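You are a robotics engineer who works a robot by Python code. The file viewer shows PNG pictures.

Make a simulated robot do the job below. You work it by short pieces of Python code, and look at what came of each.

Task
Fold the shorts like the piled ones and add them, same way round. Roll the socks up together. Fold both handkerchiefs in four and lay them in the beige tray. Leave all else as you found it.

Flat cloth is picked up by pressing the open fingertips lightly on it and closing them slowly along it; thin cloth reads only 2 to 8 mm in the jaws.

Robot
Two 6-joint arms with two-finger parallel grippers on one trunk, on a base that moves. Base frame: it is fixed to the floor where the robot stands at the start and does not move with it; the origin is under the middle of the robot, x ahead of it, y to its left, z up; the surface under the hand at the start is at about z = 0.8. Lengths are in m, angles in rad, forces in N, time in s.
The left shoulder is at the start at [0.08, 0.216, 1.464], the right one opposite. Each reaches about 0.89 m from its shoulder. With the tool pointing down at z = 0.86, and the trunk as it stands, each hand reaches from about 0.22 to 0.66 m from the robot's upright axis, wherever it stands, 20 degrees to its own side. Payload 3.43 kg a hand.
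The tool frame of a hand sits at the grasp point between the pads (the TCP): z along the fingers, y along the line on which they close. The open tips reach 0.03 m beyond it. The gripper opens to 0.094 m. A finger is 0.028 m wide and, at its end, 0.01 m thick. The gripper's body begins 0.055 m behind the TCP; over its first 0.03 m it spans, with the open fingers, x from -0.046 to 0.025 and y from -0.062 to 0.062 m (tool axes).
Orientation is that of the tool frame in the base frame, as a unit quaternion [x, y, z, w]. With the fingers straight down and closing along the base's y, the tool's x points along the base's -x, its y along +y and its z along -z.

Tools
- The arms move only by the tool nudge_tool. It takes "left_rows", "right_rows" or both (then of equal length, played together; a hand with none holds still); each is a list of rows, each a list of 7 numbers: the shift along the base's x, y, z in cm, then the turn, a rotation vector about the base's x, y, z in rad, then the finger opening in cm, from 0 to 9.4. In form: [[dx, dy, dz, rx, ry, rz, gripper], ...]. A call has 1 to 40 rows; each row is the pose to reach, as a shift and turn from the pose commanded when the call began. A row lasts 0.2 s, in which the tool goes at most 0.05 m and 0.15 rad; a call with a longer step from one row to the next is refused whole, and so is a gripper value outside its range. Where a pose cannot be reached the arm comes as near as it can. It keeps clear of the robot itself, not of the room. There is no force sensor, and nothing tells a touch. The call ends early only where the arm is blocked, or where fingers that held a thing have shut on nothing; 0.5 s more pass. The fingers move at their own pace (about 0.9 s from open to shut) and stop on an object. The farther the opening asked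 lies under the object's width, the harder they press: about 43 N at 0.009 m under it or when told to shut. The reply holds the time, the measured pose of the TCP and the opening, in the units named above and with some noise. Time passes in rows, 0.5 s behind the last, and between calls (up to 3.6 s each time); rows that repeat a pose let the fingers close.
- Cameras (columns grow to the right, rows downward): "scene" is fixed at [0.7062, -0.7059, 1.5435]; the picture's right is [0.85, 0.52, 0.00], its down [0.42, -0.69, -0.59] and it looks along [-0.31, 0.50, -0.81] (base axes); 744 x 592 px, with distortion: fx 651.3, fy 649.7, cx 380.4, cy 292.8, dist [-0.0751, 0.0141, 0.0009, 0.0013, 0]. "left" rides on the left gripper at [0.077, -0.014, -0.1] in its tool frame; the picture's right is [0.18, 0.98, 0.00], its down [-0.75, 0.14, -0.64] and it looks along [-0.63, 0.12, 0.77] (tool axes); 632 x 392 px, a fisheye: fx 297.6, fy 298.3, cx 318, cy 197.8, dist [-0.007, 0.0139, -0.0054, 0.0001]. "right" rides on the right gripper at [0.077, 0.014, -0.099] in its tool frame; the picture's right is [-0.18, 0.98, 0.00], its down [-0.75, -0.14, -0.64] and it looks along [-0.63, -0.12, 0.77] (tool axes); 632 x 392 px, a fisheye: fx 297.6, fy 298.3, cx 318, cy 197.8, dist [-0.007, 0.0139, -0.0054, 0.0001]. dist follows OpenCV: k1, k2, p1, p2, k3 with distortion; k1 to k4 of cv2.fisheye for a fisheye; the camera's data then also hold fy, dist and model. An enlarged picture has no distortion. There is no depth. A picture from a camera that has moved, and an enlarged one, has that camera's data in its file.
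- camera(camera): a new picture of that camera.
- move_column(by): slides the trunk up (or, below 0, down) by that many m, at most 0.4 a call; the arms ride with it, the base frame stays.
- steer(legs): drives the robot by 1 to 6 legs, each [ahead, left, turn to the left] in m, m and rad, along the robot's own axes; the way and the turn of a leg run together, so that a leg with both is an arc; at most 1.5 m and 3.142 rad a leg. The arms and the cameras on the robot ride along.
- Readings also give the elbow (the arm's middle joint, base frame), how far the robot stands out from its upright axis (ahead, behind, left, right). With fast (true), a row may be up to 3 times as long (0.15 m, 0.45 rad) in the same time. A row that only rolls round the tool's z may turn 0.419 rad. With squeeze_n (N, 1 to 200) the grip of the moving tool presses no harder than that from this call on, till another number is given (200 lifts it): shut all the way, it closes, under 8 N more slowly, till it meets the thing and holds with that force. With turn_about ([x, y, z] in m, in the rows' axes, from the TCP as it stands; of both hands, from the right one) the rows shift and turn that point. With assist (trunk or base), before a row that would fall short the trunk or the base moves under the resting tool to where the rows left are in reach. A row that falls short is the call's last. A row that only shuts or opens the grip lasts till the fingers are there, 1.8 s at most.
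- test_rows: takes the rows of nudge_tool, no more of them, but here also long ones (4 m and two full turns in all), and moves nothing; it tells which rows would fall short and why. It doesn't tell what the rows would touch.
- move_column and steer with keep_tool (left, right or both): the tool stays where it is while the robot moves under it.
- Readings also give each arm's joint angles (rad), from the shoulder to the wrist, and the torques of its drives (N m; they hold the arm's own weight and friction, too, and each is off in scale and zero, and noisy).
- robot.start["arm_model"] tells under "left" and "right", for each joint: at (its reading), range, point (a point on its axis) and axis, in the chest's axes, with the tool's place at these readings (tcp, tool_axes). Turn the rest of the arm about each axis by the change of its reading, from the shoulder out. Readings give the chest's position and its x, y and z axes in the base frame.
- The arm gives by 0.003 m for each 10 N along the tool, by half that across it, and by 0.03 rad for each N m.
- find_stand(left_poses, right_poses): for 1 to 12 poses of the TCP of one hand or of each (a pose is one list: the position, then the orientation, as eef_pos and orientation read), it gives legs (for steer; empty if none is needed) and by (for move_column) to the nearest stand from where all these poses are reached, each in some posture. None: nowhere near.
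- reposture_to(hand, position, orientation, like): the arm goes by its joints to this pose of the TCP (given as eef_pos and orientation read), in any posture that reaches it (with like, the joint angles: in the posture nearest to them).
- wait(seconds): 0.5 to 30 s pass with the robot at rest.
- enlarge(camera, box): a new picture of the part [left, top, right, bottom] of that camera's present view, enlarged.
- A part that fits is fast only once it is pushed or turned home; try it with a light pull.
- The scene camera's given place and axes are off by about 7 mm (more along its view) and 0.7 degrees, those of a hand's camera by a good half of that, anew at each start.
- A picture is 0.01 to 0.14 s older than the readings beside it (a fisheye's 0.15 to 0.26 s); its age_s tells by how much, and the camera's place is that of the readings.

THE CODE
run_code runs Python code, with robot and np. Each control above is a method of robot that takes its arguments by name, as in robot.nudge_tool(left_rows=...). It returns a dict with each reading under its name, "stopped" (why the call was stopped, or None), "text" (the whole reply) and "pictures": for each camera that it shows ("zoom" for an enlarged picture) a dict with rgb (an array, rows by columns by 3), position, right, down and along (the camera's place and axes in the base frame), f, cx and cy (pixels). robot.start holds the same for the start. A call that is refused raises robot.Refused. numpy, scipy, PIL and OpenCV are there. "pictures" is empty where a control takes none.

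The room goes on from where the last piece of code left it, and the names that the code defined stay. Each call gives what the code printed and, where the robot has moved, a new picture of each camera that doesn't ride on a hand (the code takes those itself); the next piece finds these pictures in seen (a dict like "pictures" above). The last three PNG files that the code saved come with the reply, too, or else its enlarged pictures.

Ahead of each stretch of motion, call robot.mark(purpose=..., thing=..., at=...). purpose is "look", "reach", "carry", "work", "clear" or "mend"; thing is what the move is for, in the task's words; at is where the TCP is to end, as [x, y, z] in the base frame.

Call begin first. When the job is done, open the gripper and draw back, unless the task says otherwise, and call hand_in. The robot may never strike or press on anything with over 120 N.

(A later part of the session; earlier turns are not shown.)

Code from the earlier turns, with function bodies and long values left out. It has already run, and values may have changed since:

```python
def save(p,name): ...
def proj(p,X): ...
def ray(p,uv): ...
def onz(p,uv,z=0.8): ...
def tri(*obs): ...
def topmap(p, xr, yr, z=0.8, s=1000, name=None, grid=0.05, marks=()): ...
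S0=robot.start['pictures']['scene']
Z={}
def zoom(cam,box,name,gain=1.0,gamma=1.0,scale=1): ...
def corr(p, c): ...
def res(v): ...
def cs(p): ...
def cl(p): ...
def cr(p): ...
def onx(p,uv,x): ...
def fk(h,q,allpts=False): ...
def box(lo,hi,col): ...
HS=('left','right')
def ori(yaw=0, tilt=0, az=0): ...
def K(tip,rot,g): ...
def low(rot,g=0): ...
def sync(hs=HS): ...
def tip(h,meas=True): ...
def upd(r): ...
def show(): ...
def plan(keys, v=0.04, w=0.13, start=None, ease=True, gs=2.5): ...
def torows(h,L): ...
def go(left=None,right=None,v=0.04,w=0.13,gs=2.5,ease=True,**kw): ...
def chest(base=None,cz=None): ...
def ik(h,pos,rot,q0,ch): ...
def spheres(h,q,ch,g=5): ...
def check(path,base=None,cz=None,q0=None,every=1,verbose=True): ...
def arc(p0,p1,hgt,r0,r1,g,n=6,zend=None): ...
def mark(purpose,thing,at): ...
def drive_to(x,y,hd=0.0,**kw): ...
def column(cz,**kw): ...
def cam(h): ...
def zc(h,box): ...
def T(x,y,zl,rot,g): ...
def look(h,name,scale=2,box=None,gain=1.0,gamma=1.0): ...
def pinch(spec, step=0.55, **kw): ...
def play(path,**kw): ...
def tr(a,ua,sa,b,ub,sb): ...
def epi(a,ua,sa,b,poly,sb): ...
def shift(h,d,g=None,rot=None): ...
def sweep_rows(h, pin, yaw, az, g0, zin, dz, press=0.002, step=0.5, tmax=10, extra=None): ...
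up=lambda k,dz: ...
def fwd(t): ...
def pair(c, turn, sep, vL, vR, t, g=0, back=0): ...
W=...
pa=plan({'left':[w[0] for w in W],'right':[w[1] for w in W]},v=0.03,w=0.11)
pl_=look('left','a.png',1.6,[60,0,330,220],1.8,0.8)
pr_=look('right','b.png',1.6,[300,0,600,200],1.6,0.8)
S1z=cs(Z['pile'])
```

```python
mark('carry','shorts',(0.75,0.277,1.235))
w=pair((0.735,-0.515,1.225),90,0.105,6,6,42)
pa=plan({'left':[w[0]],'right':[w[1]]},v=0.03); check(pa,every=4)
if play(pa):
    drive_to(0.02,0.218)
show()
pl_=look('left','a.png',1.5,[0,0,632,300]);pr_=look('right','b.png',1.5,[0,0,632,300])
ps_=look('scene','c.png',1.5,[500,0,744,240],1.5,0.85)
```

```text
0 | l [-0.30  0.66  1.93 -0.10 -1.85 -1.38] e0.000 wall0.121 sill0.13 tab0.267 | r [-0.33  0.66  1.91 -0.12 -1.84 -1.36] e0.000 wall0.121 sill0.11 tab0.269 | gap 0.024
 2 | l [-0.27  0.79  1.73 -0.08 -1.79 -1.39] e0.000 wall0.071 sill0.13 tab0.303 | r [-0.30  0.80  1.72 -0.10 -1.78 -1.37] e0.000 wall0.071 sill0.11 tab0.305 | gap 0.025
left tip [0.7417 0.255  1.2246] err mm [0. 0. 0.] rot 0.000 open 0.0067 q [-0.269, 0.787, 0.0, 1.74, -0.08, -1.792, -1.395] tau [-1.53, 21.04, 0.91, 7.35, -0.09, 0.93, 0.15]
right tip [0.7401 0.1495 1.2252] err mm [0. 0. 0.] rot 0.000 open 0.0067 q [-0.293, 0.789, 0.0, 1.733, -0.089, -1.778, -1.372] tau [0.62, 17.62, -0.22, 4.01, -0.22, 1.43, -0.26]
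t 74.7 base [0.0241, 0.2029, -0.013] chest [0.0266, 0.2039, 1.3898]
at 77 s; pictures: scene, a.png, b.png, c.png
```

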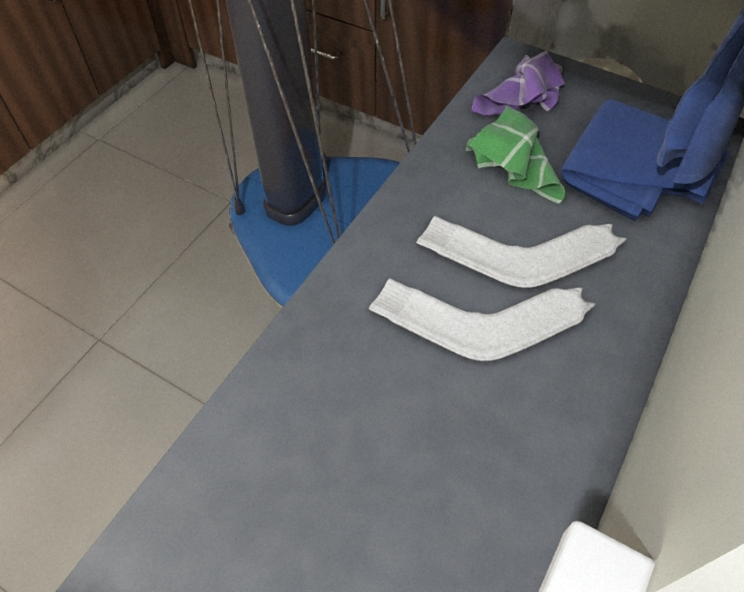

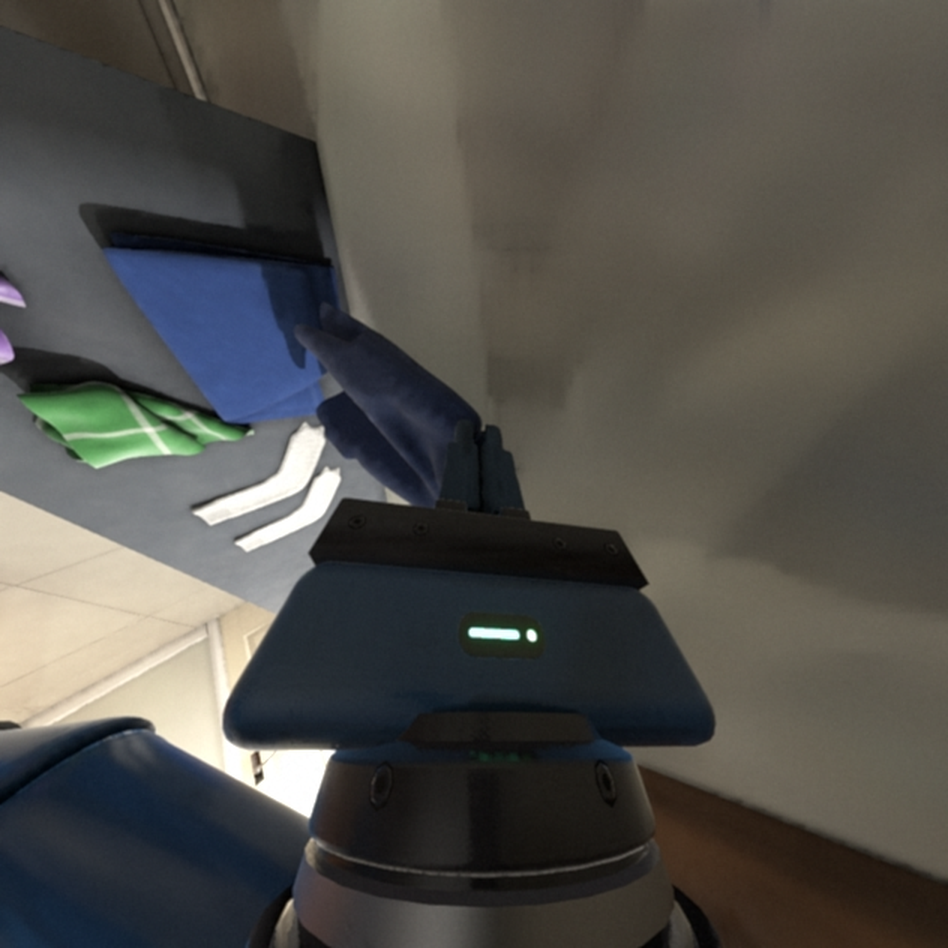

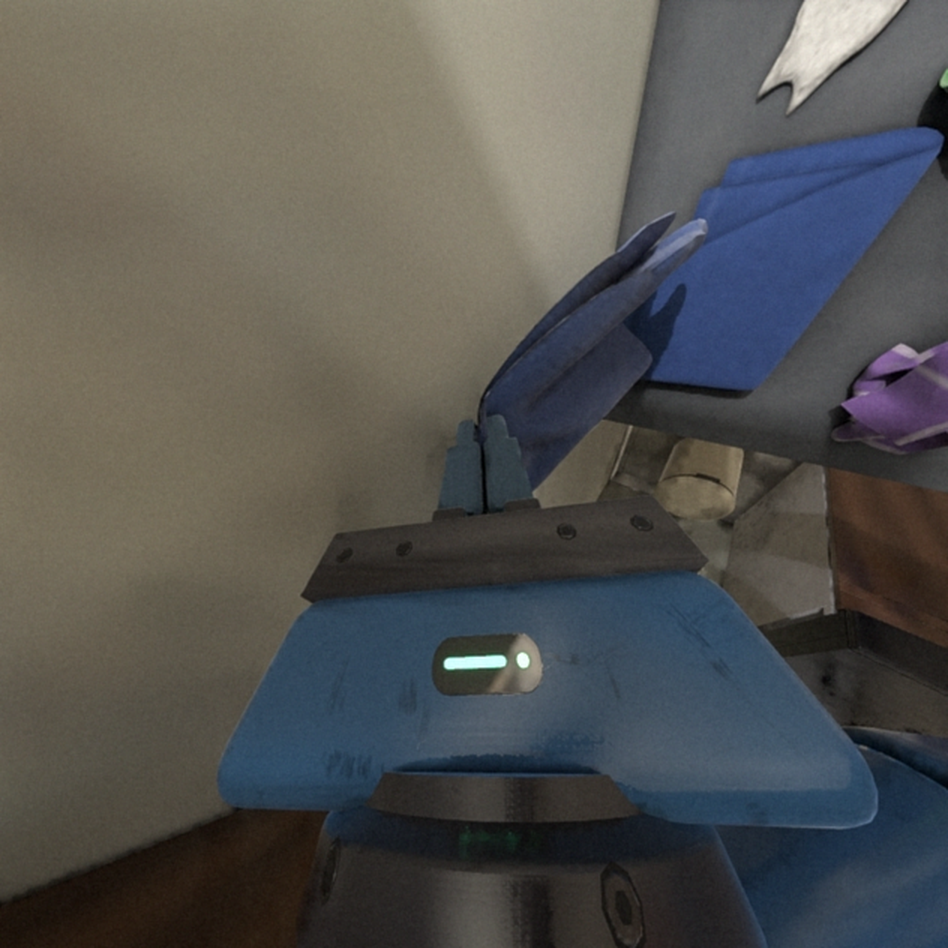

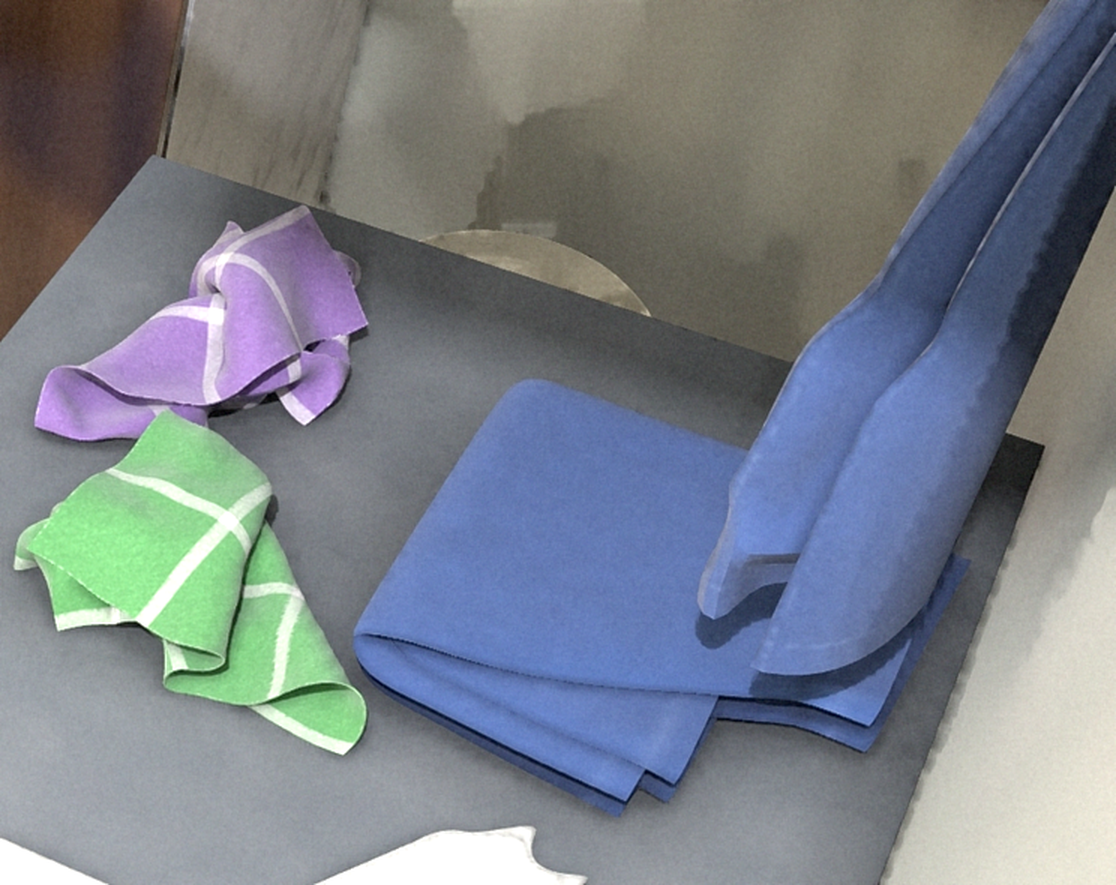

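```python
print('toe1 (0.678,0.038)',onz(pr_,np.array((790,112))/1.5,0.804),'toe2 (0.707,0.021)',onz(pr_,np.array((758,98))/1.5,0.804))
print('wall leg outer',tr(pr_,(675,212),1.5,ps_,(752,668),1.5))
print('robot leg outer',tr(pr_,(706,226),1.5,ps_,(705,612),1.5))
print('robot leg inner',tr(pr_,(652,358),1.5,pl_,(297,330),1.5))
print('pile fold seam',tr(pr_,(750,390),1.5,pl_,(104,248),1.5),tr(pl_,(104,248),1.5,ps_,(520,381),1.5))
print('pile waist seam',tr(pl_,(332,266),1.5,ps_,(958,555),1.5))
topmap(pl_,(0.5,0.85),(-0.0,0.4),z=0.826,s=2400,name='a.png',grid=0.025)
topmap(pr_,(0.5,0.85),(-0.0,0.4),z=0.826,s=2400,name='b.png',grid=0.025)
```

```text
toe1 (0.678,0.038) [0.6707 0.026  0.804 ] toe2 (0.707,0.021) [0.6993 0.0102 0.804 ]
wall leg outer (array([0.726 , 0.0718, 0.8956]), np.float64(0.003))
robot leg outer (array([0.6975, 0.0868, 0.9007]), np.float64(0.0058))
robot leg inner (array([0.7052, 0.2201, 0.8825]), np.float64(0.0061))
pile fold seam (array([0.5775, 0.278 , 0.8218]), np.float64(0.0032)) (array([0.5804, 0.2798, 0.8351]), np.float64(0.0023))
pile waist seam (array([0.7925, 0.2846, 0.8212]), np.float64(0.0005))
at 77 s; pictures: a.png, b.png
```

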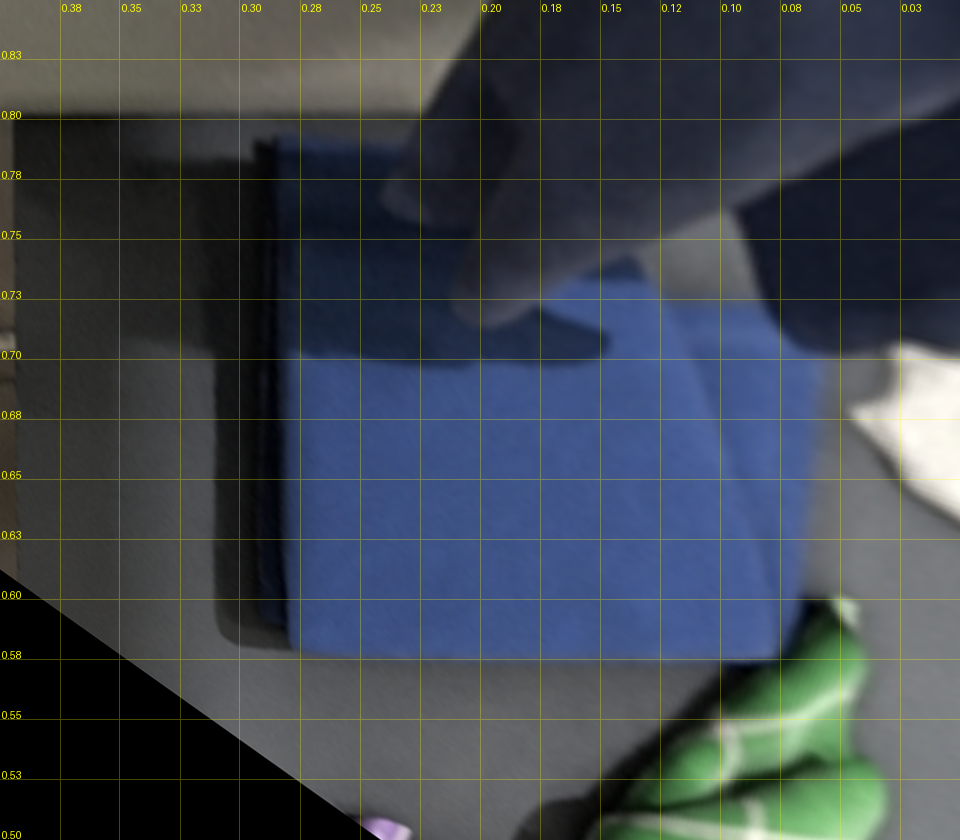

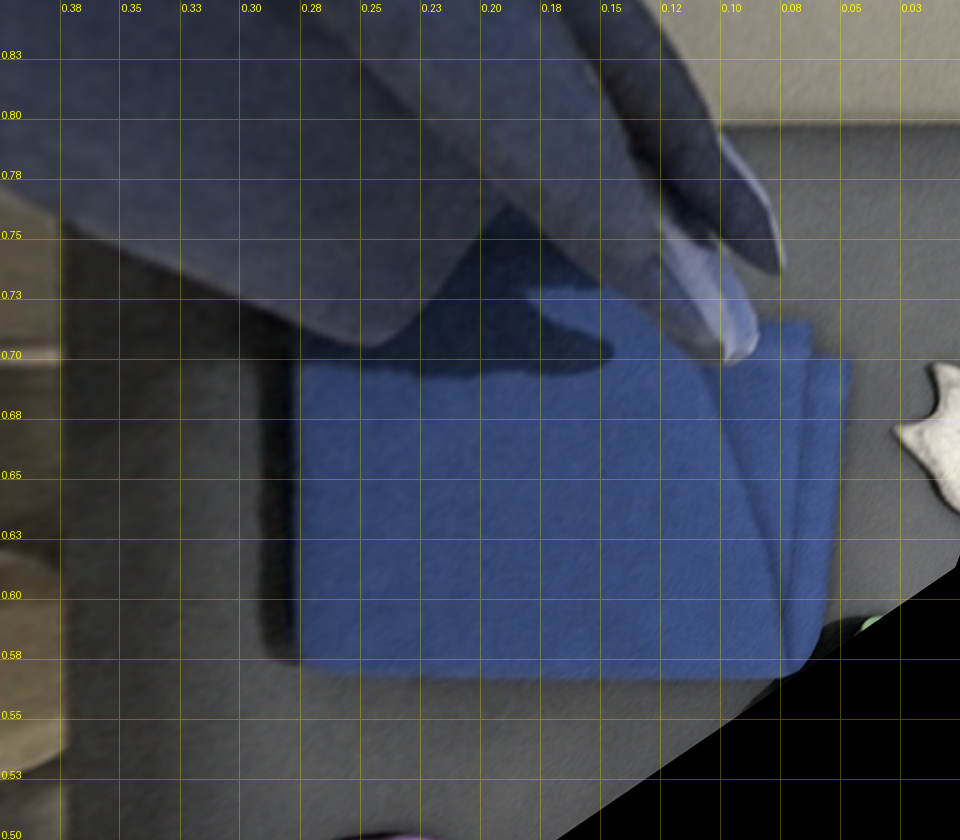

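```python
yc=0.2105
W=[pair((0.752,yc,1.19),90,0.106,5,5,36),pair((0.735,yc,1.16),90,0.106,5,5,33),pair((0.68,yc,1.118),90,0.106,5,5,31),pair((0.62,yc,1.075),90,0.106,5,5,30)]
pa=plan({'left':[w[0] for w in W],'right':[w[1] for w in W]},v=0.022); check(pa,every=3)
mark('work','shorts',(0.605,0.263,1.10))
play(pa); show()
pl_=look('left','a.png',1.5,[0,0,450,250],1.5,0.8);pr_=look('right','b.png',1.5,[200,0,632,250],1.4,0.8)
ps_=look('scene','c.png',1.5,[540,30,744,240],1.5,0.85)
```

```text
0 | l [-0.25  0.80  1.68 -0.07 -1.78 -1.39] e0.000 wall0.058 sill0.78 tab0.306 | r [-0.30  0.81  1.66 -0.09 -1.76 -1.37] e0.000 wall0.059 sill0.60 tab0.309 | gap 0.025
 3 | l [-0.25  0.74  1.65 -0.06 -1.81 -1.37] e0.000 wall0.072 sill0.77 tab0.289 | r [-0.30  0.76  1.60 -0.07 -1.79 -1.34] e0.000 wall0.072 sill0.59 tab0.295 | gap 0.022
 6 | l [-0.27  0.59  1.82 -0.06 -1.86 -1.34] e0.000 wall0.123 sill0.77 tab0.251 | r [-0.33  0.61  1.77 -0.08 -1.84 -1.32] e0.000 wall0.123 sill0.60 tab0.256 | gap 0.022
 9 | l [-0.31  0.43  1.97 -0.08 -1.87 -1.32] e0.000 wall0.174 sill0.78 tab0.218 | r [-0.36  0.45  1.93 -0.09 -1.85 -1.29] e0.000 wall0.174 sill0.61 tab0.222 | gap 0.022
10 | l [-0.31  0.40  1.99 -0.08 -1.87 -1.31] e0.000 wall0.184 sill0.78 tab0.237 | r [-0.37  0.42  1.95 -0.10 -1.85 -1.29] e0.000 wall0.184 sill0.61 tab0.241 | gap 0.022
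left tip [0.6199 0.2606 1.0748] err mm [-0.1 -2.9 -0.2] rot 0.008 open 0.0067 q [-0.319, 0.393, 0.0, 2.002, -0.087, -1.868, -1.316] tau [-0.61, 15.35, 1.2, 7.36, -0.05, 0.57, 0.1]
right tip [0.6198 0.1547 1.0751] err mm [-0.2 -2.8  0.1] rot 0.003 open 0.0067 q [-0.37, 0.415, 0.0, 1.967, -0.096, -1.855, -1.286] tau [-0.23, 13.43, -0.24, 3.87, -0.17, 0.89, -0.15]
t 79.4 base [0.0241, 0.2025, -0.013] chest [0.0265, 0.2009, 1.3898]
at 80 s; pictures: scene, a.png, b.png, c.png
```

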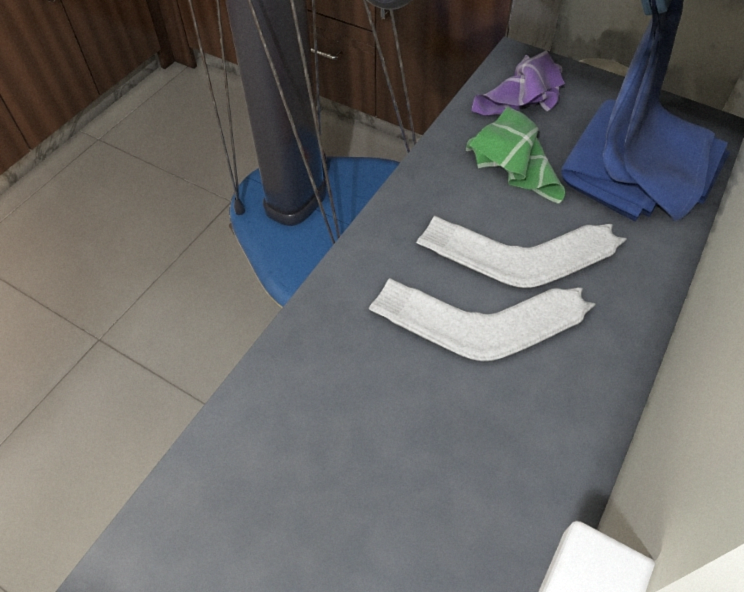

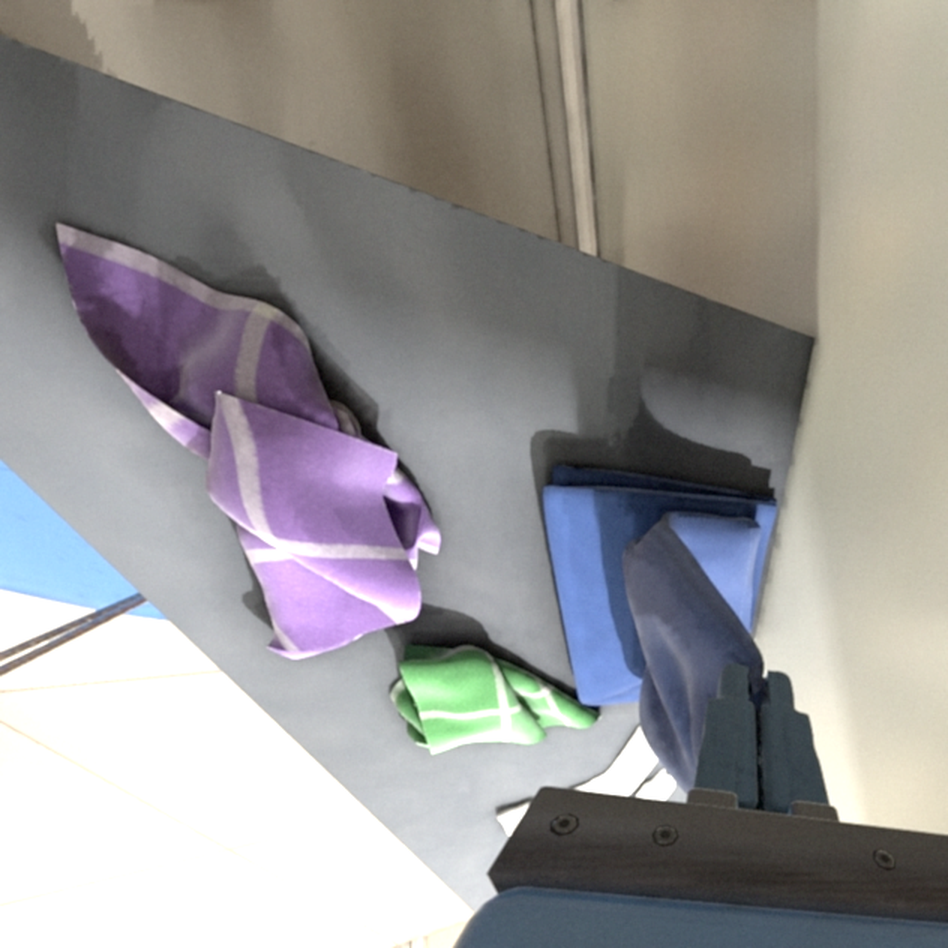

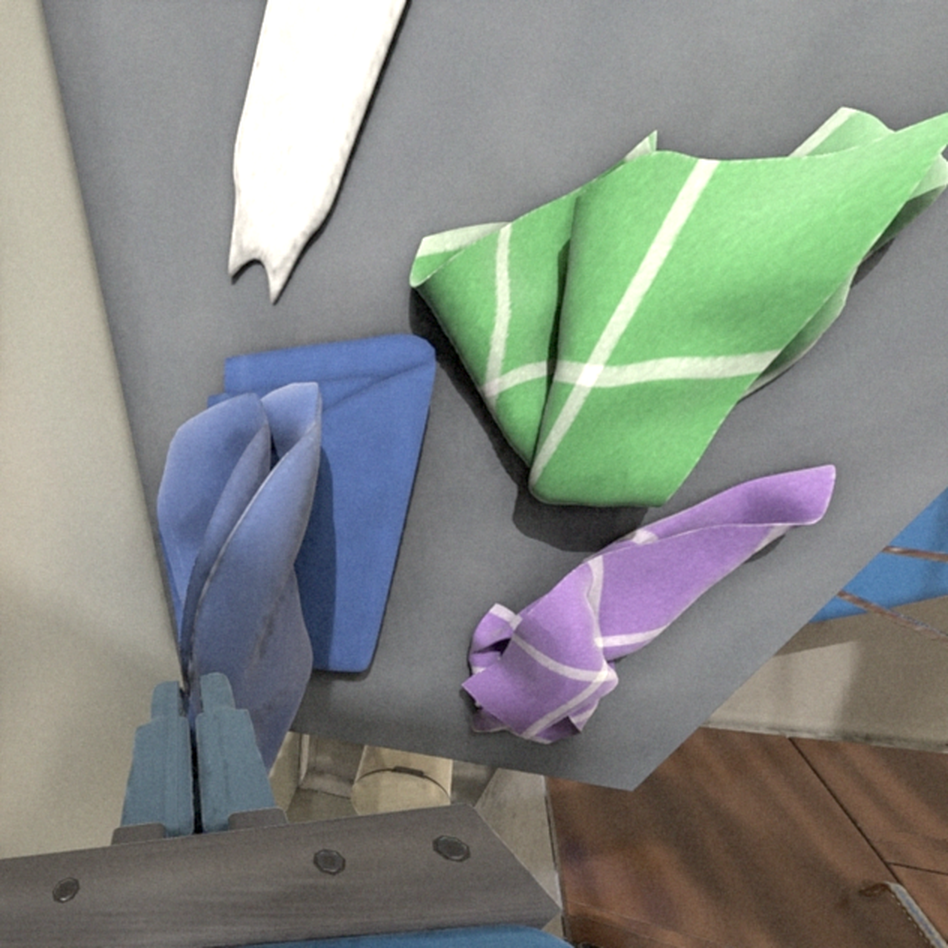

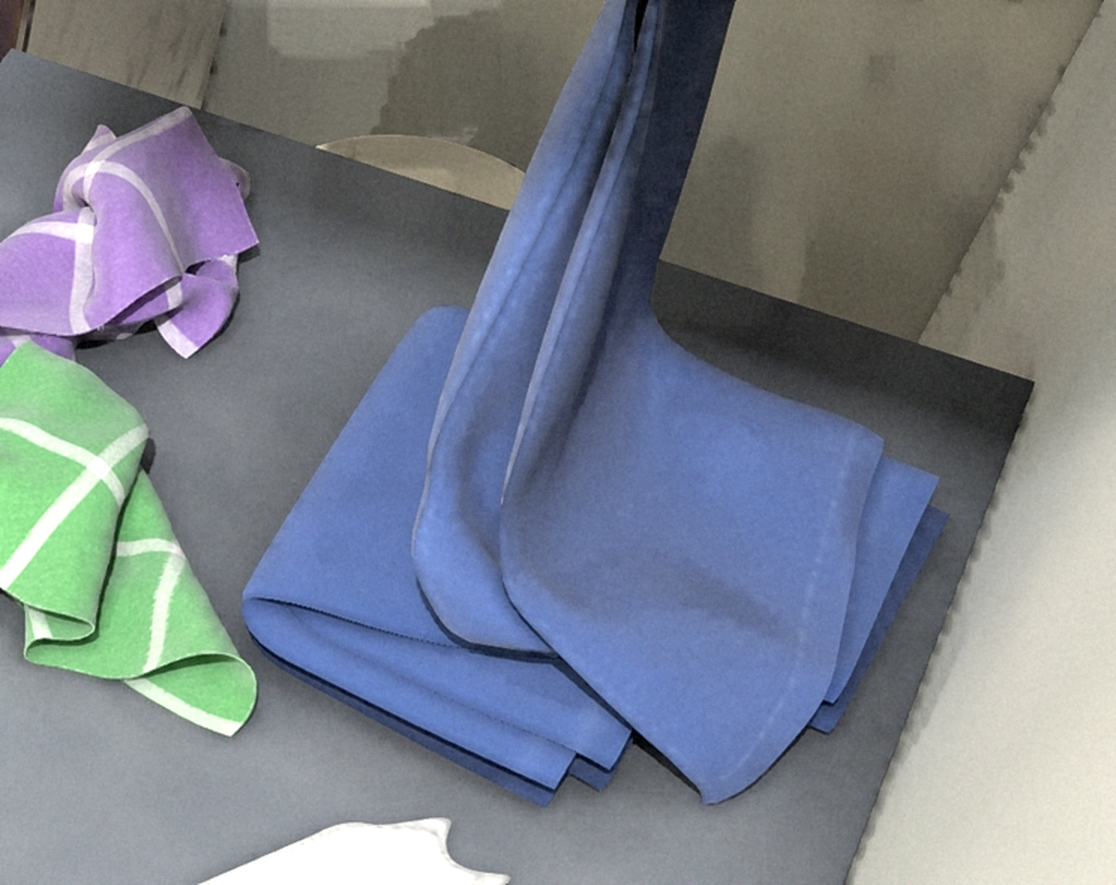

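```python
ps_=look('scene','a.png',1.5,[590,120,714,225],2.0,0.8)
pr_=look('right','b.png',1.6,[290,30,430,170],1.7,0.8)
topmap(ps_,(0.55,0.83),(0.0,0.33),z=0.833,s=3000,name='c.png',grid=0.025)
```

```text
at 80 s; pictures: a.png, b.png, c.png
```

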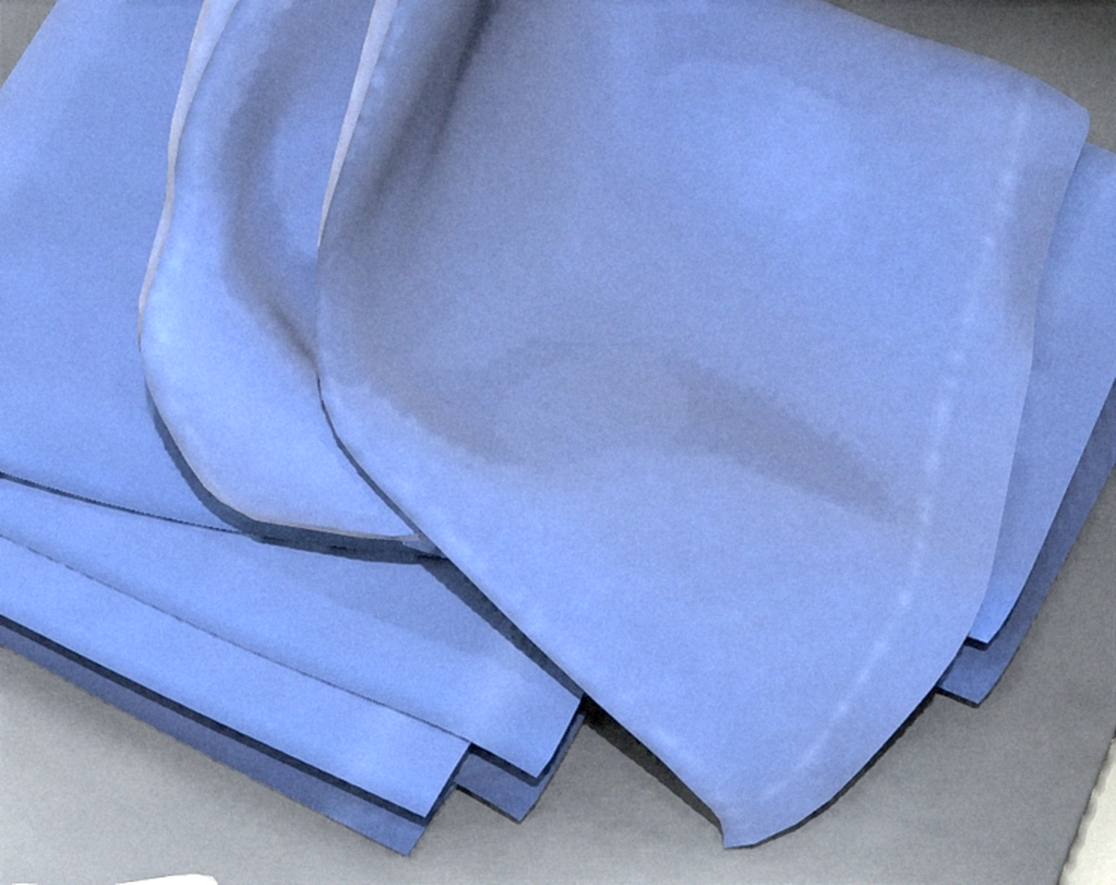

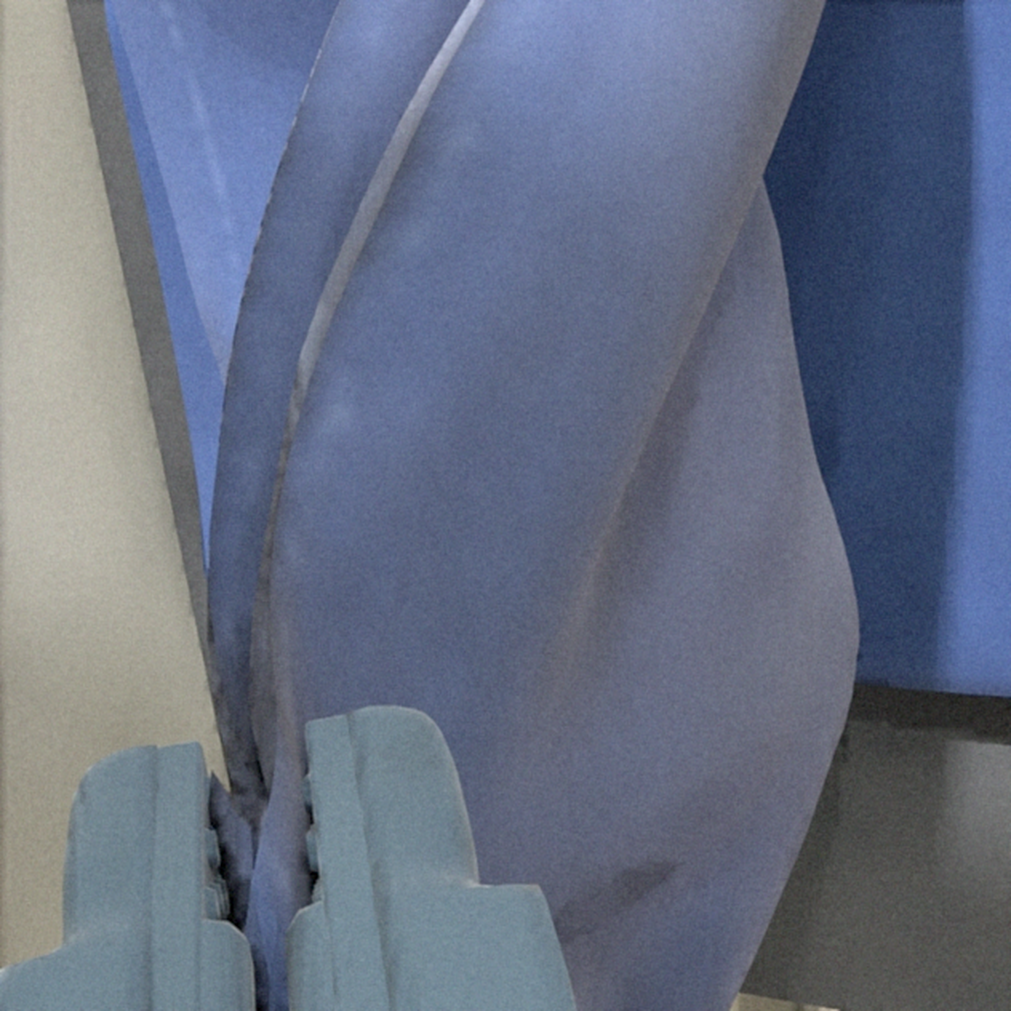

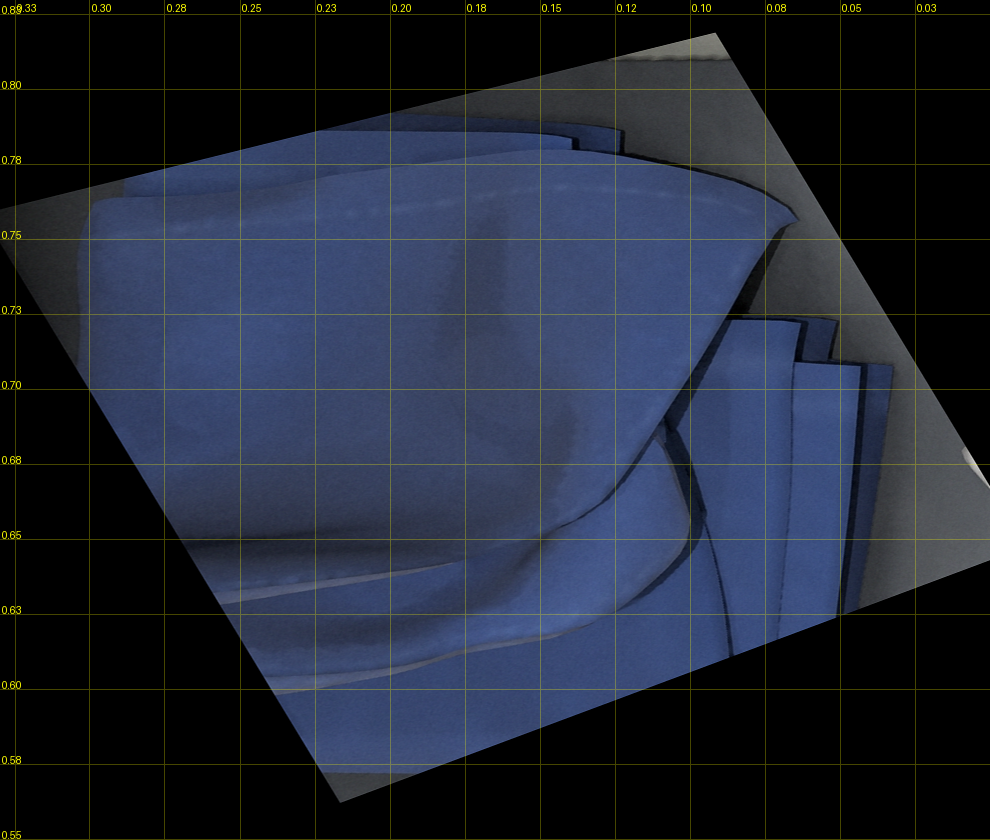

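```python
pl_=look('left','a.png',1.6,[140,30,330,190],1.7,0.8)
pr_=look('right','b.png',1.6,[290,0,460,110],1.5,0.8)
topmap(pl_,(0.55,0.83),(0.1,0.33),z=0.835,s=3000,name='c.png',grid=0.025)
```

```text
at 80 s; pictures: a.png, b.png, c.png
```

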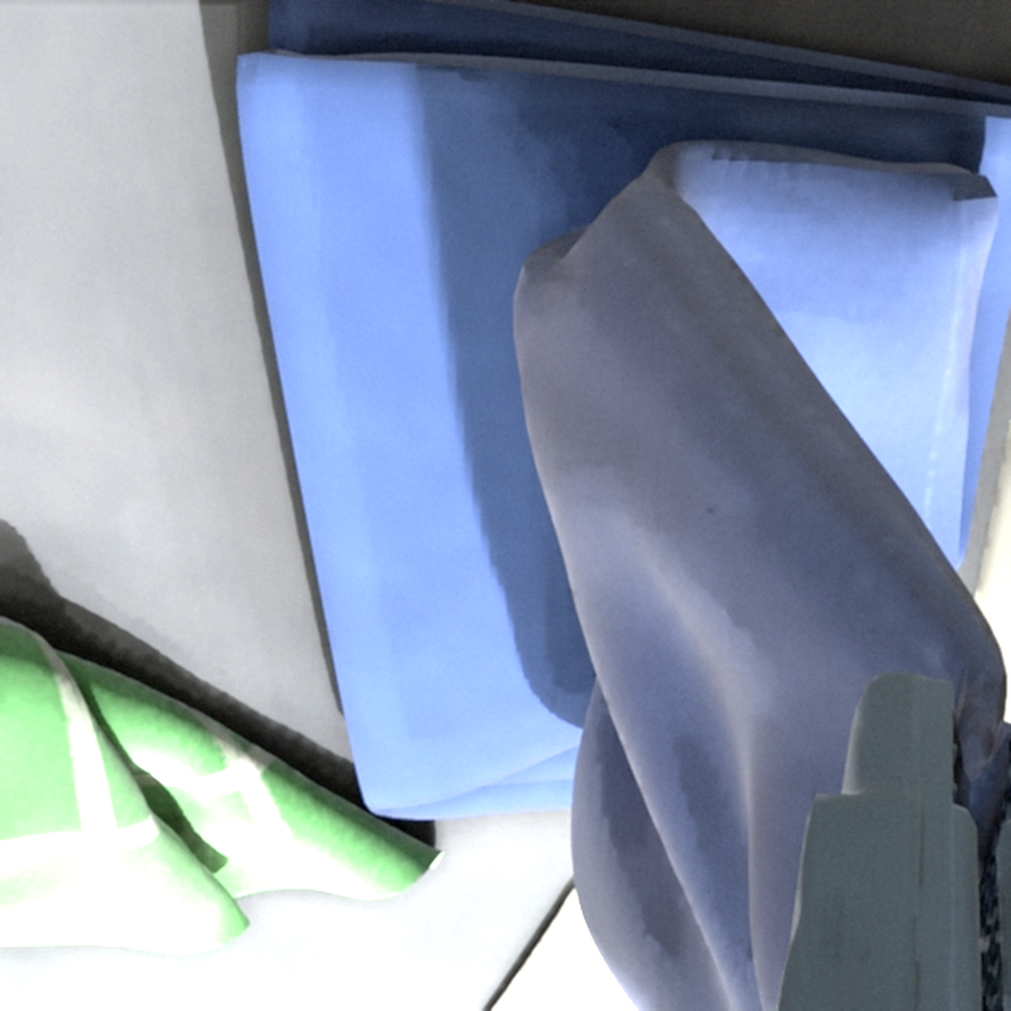

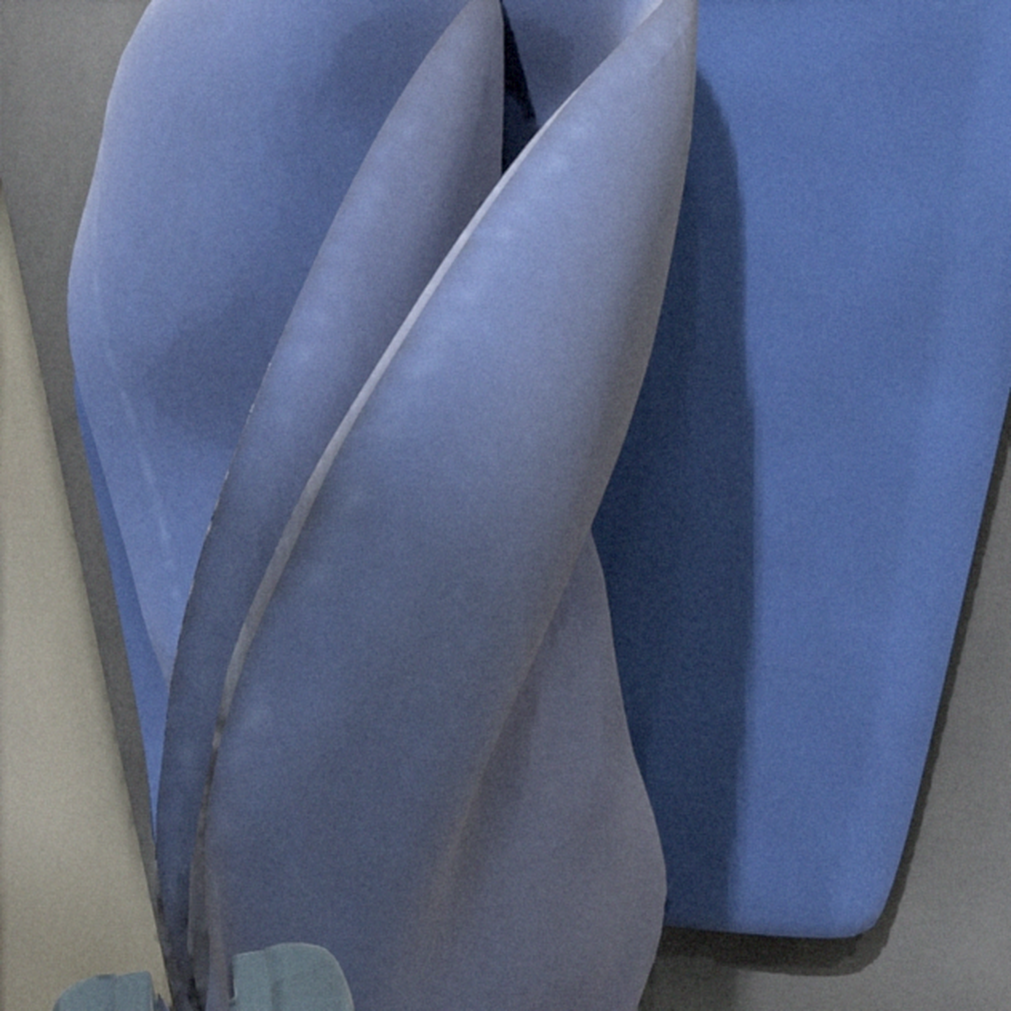

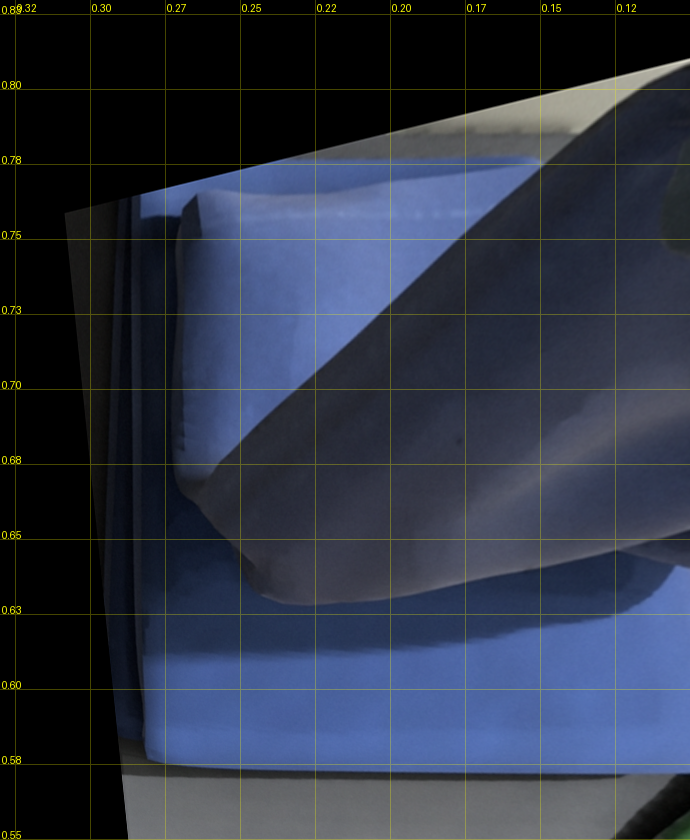

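```python
def pair2(c,sep,v,t,bow,g=0,dz=0):
    c=np.array(c,float)
    return K(c+[0,sep/2,dz/2],fwd(t)*ori(-90-bow,v,270),g),K(c-[0,sep/2,dz/2],fwd(t)*ori(90+bow,v,90),g)
sync()
w=pair2((0.70,yc,1.115),0.106,5,18,10)
pa=plan({'left':[w[0]],'right':[w[1]]},v=0.025); q=check(pa,every=3)
st={h:up(pa[h][-1],0.105) for h in HS}
w2=pair2((0.722,yc,1.20),0.106,5,2,24)
pb=plan({'left':[w2[0]],'right':[w2[1]]},v=0.025,w=0.1,start=st); q=check(pb,every=2,cz=1.495,q0=q)
W=[pair2((0.715,yc,1.165),0.106,5,2,22),pair2((0.665,yc,1.115),0.106,5,5,14),pair2((0.58,yc,1.045),0.106,5,10,4)]
pc=plan({'left':[w[0] for w in W],'right':[w[1] for w in W]},v=0.022,start={h:pb[h][-1] for h in HS}); q=check(pc,every=2,cz=1.495,q0=q)
```

```text
0 | l [-0.31  0.45  1.94 -0.07 -1.89 -1.34] e0.000 wall0.173 sill0.77 tab0.221 | r [-0.35  0.47  1.91 -0.08 -1.87 -1.32] e0.000 wall0.173 sill0.60 tab0.225 | gap 0.023
 3 | l [-0.25  0.71  1.61  0.00 -1.97 -1.48] e0.000 wall0.098 sill0.77 tab0.282 | r [-0.30  0.73  1.57 -0.01 -1.95 -1.46] e0.000 wall0.098 sill0.59 tab0.288 | gap 0.023
 4 | l [-0.24  0.76  1.54  0.01 -1.98 -1.50] e0.000 wall0.084 sill0.77 tab0.295 | r [-0.29  0.78  1.49 -0.00 -1.95 -1.48] e0.000 wall0.084 sill0.59 tab0.302 | gap 0.023
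 0 | l [-0.23  0.79  1.47  0.03 -1.99 -1.54] e0.000 wall0.075 sill0.79 tab0.410 | r [-0.28  0.82  1.42  0.02 -1.96 -1.52] e0.000 wall0.075 sill0.62 tab0.417 | gap 0.025
 2 | l [-0.21  0.93  1.16  0.08 -1.99 -1.69] e0.000 wall0.042 sill0.78 tab0.451 | r [-0.26  0.96  1.10  0.07 -1.96 -1.67] e0.000 wall0.042 sill0.61 tab0.461 | gap 0.027
 3 | l [-0.20  0.98  1.06  0.09 -1.98 -1.74] e0.000 wall0.033 sill0.78 tab0.466 | r [-0.25  1.01  0.99  0.08 -1.95 -1.72] e0.000 wall0.033 sill0.61 tab0.475 | gap 0.027
 0 | l [-0.20  0.96  1.06  0.08 -1.96 -1.73] e0.000 wall0.034 sill0.78 tab0.460 | r [-0.26  0.99  0.99  0.08 -1.92 -1.71] e0.000 wall0.034 sill0.60 tab0.463 | gap 0.027
 2 | l [-0.21  0.86  1.14  0.08 -1.93 -1.67] e0.000 wall0.050 sill0.77 tab0.424 | r [-0.26  0.89  1.08  0.08 -1.90 -1.64] e0.000 wall0.050 sill0.59 tab0.424 | gap 0.026
 4 | l [-0.23  0.70  1.34  0.07 -1.94 -1.57] e0.000 wall0.087 sill0.77 tab0.384 | r [-0.28  0.73  1.29  0.07 -1.92 -1.54] e0.000 wall0.087 sill0.59 tab0.392 | gap 0.024
 6 | l [-0.24  0.56  1.49  0.06 -1.92 -1.48] e0.000 wall0.122 sill0.77 tab0.351 | r [-0.30  0.59  1.44  0.06 -1.90 -1.46] e0.000 wall0.122 sill0.59 tab0.357 | gap 0.024
 8 | l [-0.27  0.43  1.62  0.05 -1.89 -1.40] e0.000 wall0.158 sill0.77 tab0.324 | r [-0.32  0.46  1.58  0.04 -1.87 -1.37] e0.000 wall0.158 sill0.60 tab0.329 | gap 0.023
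10 | l [-0.29  0.33  1.71  0.03 -1.85 -1.34] e0.000 wall0.188 sill0.78 tab0.315 | r [-0.35  0.36  1.67  0.03 -1.83 -1.31] e0.000 wall0.188 sill0.60 tab0.315 | gap 0.022
at 80 s; pictures: none, as the robot has not moved
```

```python
mark('mend','shorts',(0.72,0.263,1.23))
w=pair2((0.70,yc,1.112),0.106,5,20,10)
if go(left=[w[0]],right=[w[1]],v=0.025):
    column(1.495)
    w2=pair2((0.722,yc,1.20),0.106,5,3,24)
    go(left=[w2[0]],right=[w2[1]],v=0.025,w=0.1)
show()
pl_=look('left','a.png',1.5,[100,0,500,200],1.5,0.8);pr_=look('right','b.png',1.5,[130,0,530,200],1.4,0.8)
ps_=look('scene','c.png',1.5,[540,30,744,240],1.7,0.85)
```

```text
left tip [0.7209 0.2633 1.2005] err mm [-1.1 -0.2  0.5] rot 0.005 open 0.0067 q [-0.202, 0.955, 0.0, 1.115, 0.086, -1.997, -1.737] tau [-0.57, 23.71, 1.13, 8.4, 0.08, 0.06, 0.15]
right tip [0.7216 0.1577 1.2003] err mm [-0.4  0.2  0.3] rot 0.006 open 0.0066 q [-0.26, 0.991, 0.0, 1.037, 0.073, -1.957, -1.71] tau [0.4, 20.12, -0.36, 4.91, -0.05, 0.12, -0.18]
t 85.0 base [0.0241, 0.2025, -0.013] chest [0.0264, 0.201, 1.4945]
at 87 s; pictures: scene, a.png, b.png, c.png
```

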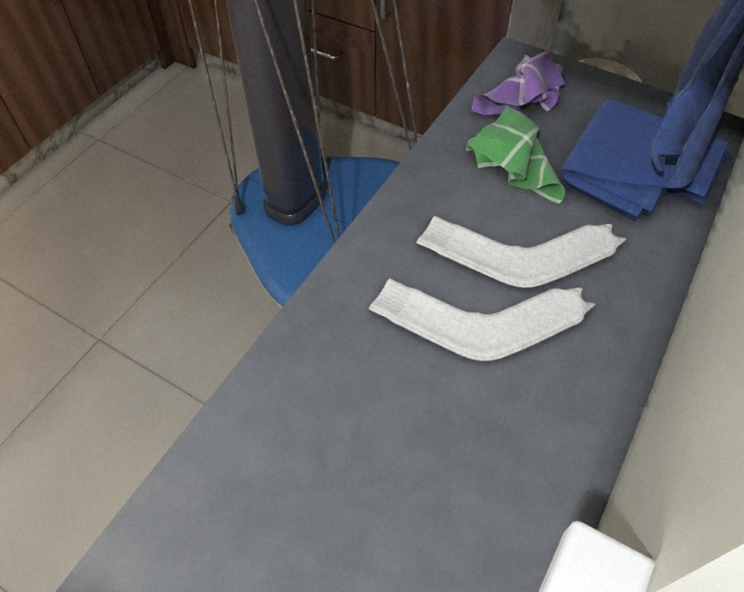

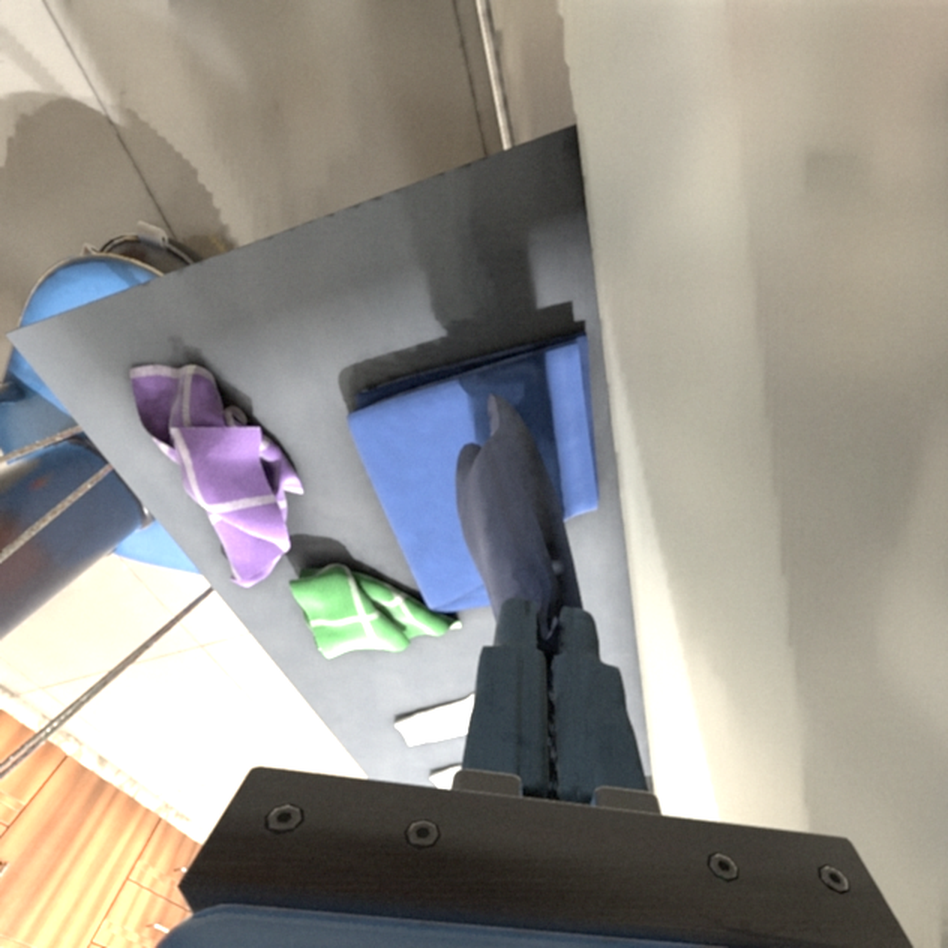

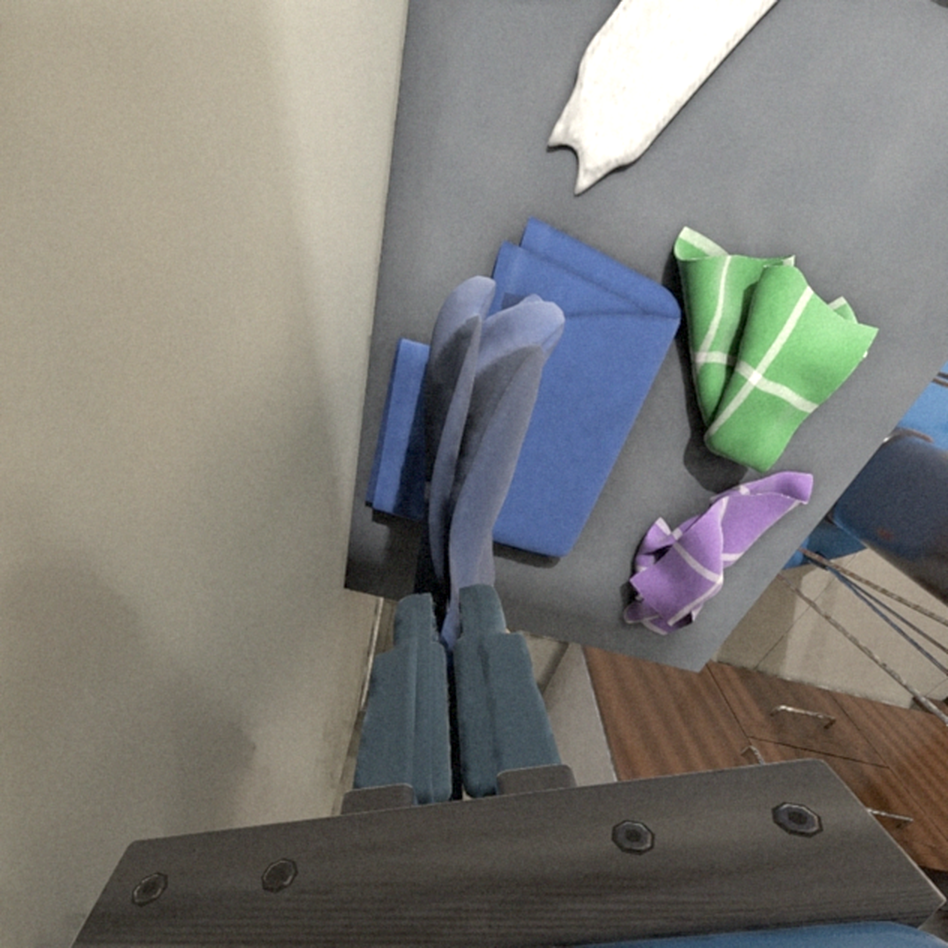

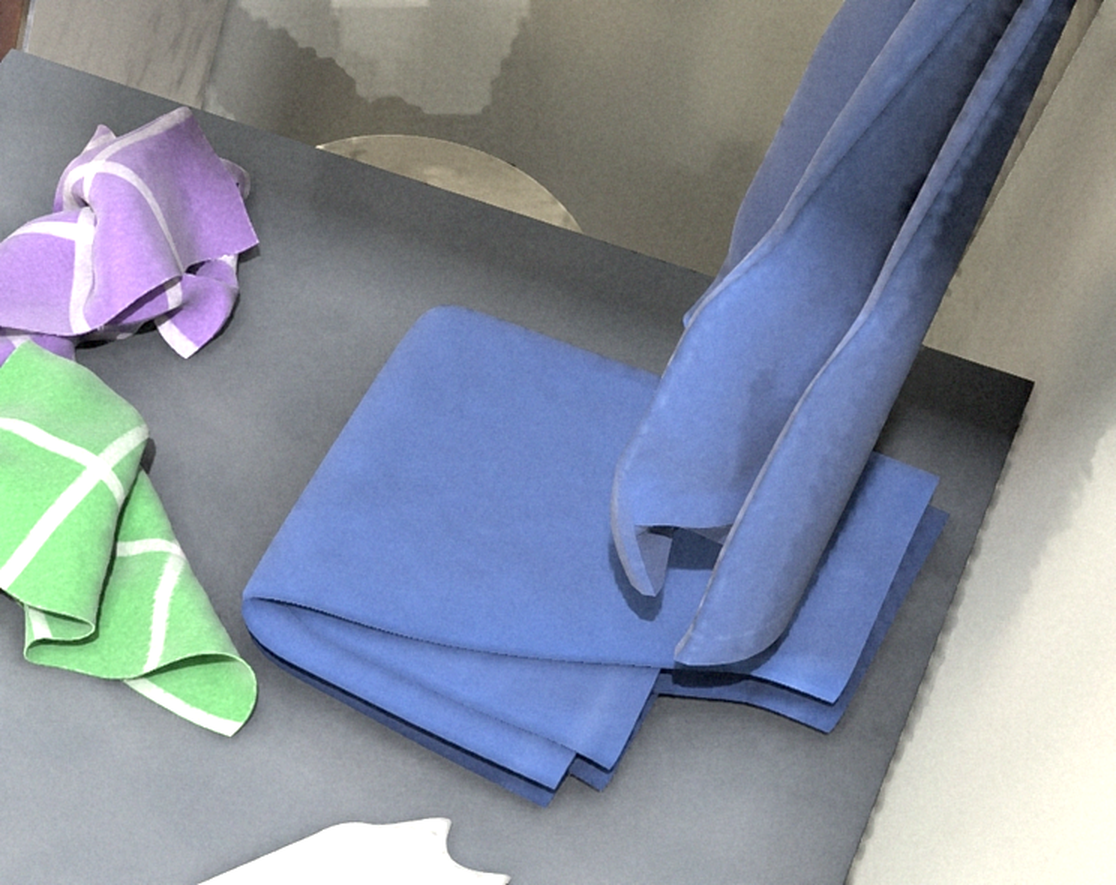

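```python
ps_=look('scene','a.png',1.5,[630,110,720,200],2.0,0.8)
def boxfor(h,X,half):
    p=cam(h) if h!='scene' else cs(S0)
    u=proj(p,np.array(X,float)); W,H=(744,592) if h=='scene' else (632,392)
    b=[max(0,u[0]-half),max(0,u[1]-half),min(W,u[0]+half),min(H,u[1]+half)]
    return [int(x) for x in b]
pr_=look('right','b.png',1.6,boxfor('right',(0.71,0.12,0.87),55),1.7,0.8)
pl_=look('left','c.png',1.6,boxfor('left',(0.71,0.2,0.87),60),1.7,0.8)
```

```text
at 87 s; pictures: a.png, b.png, c.png
```

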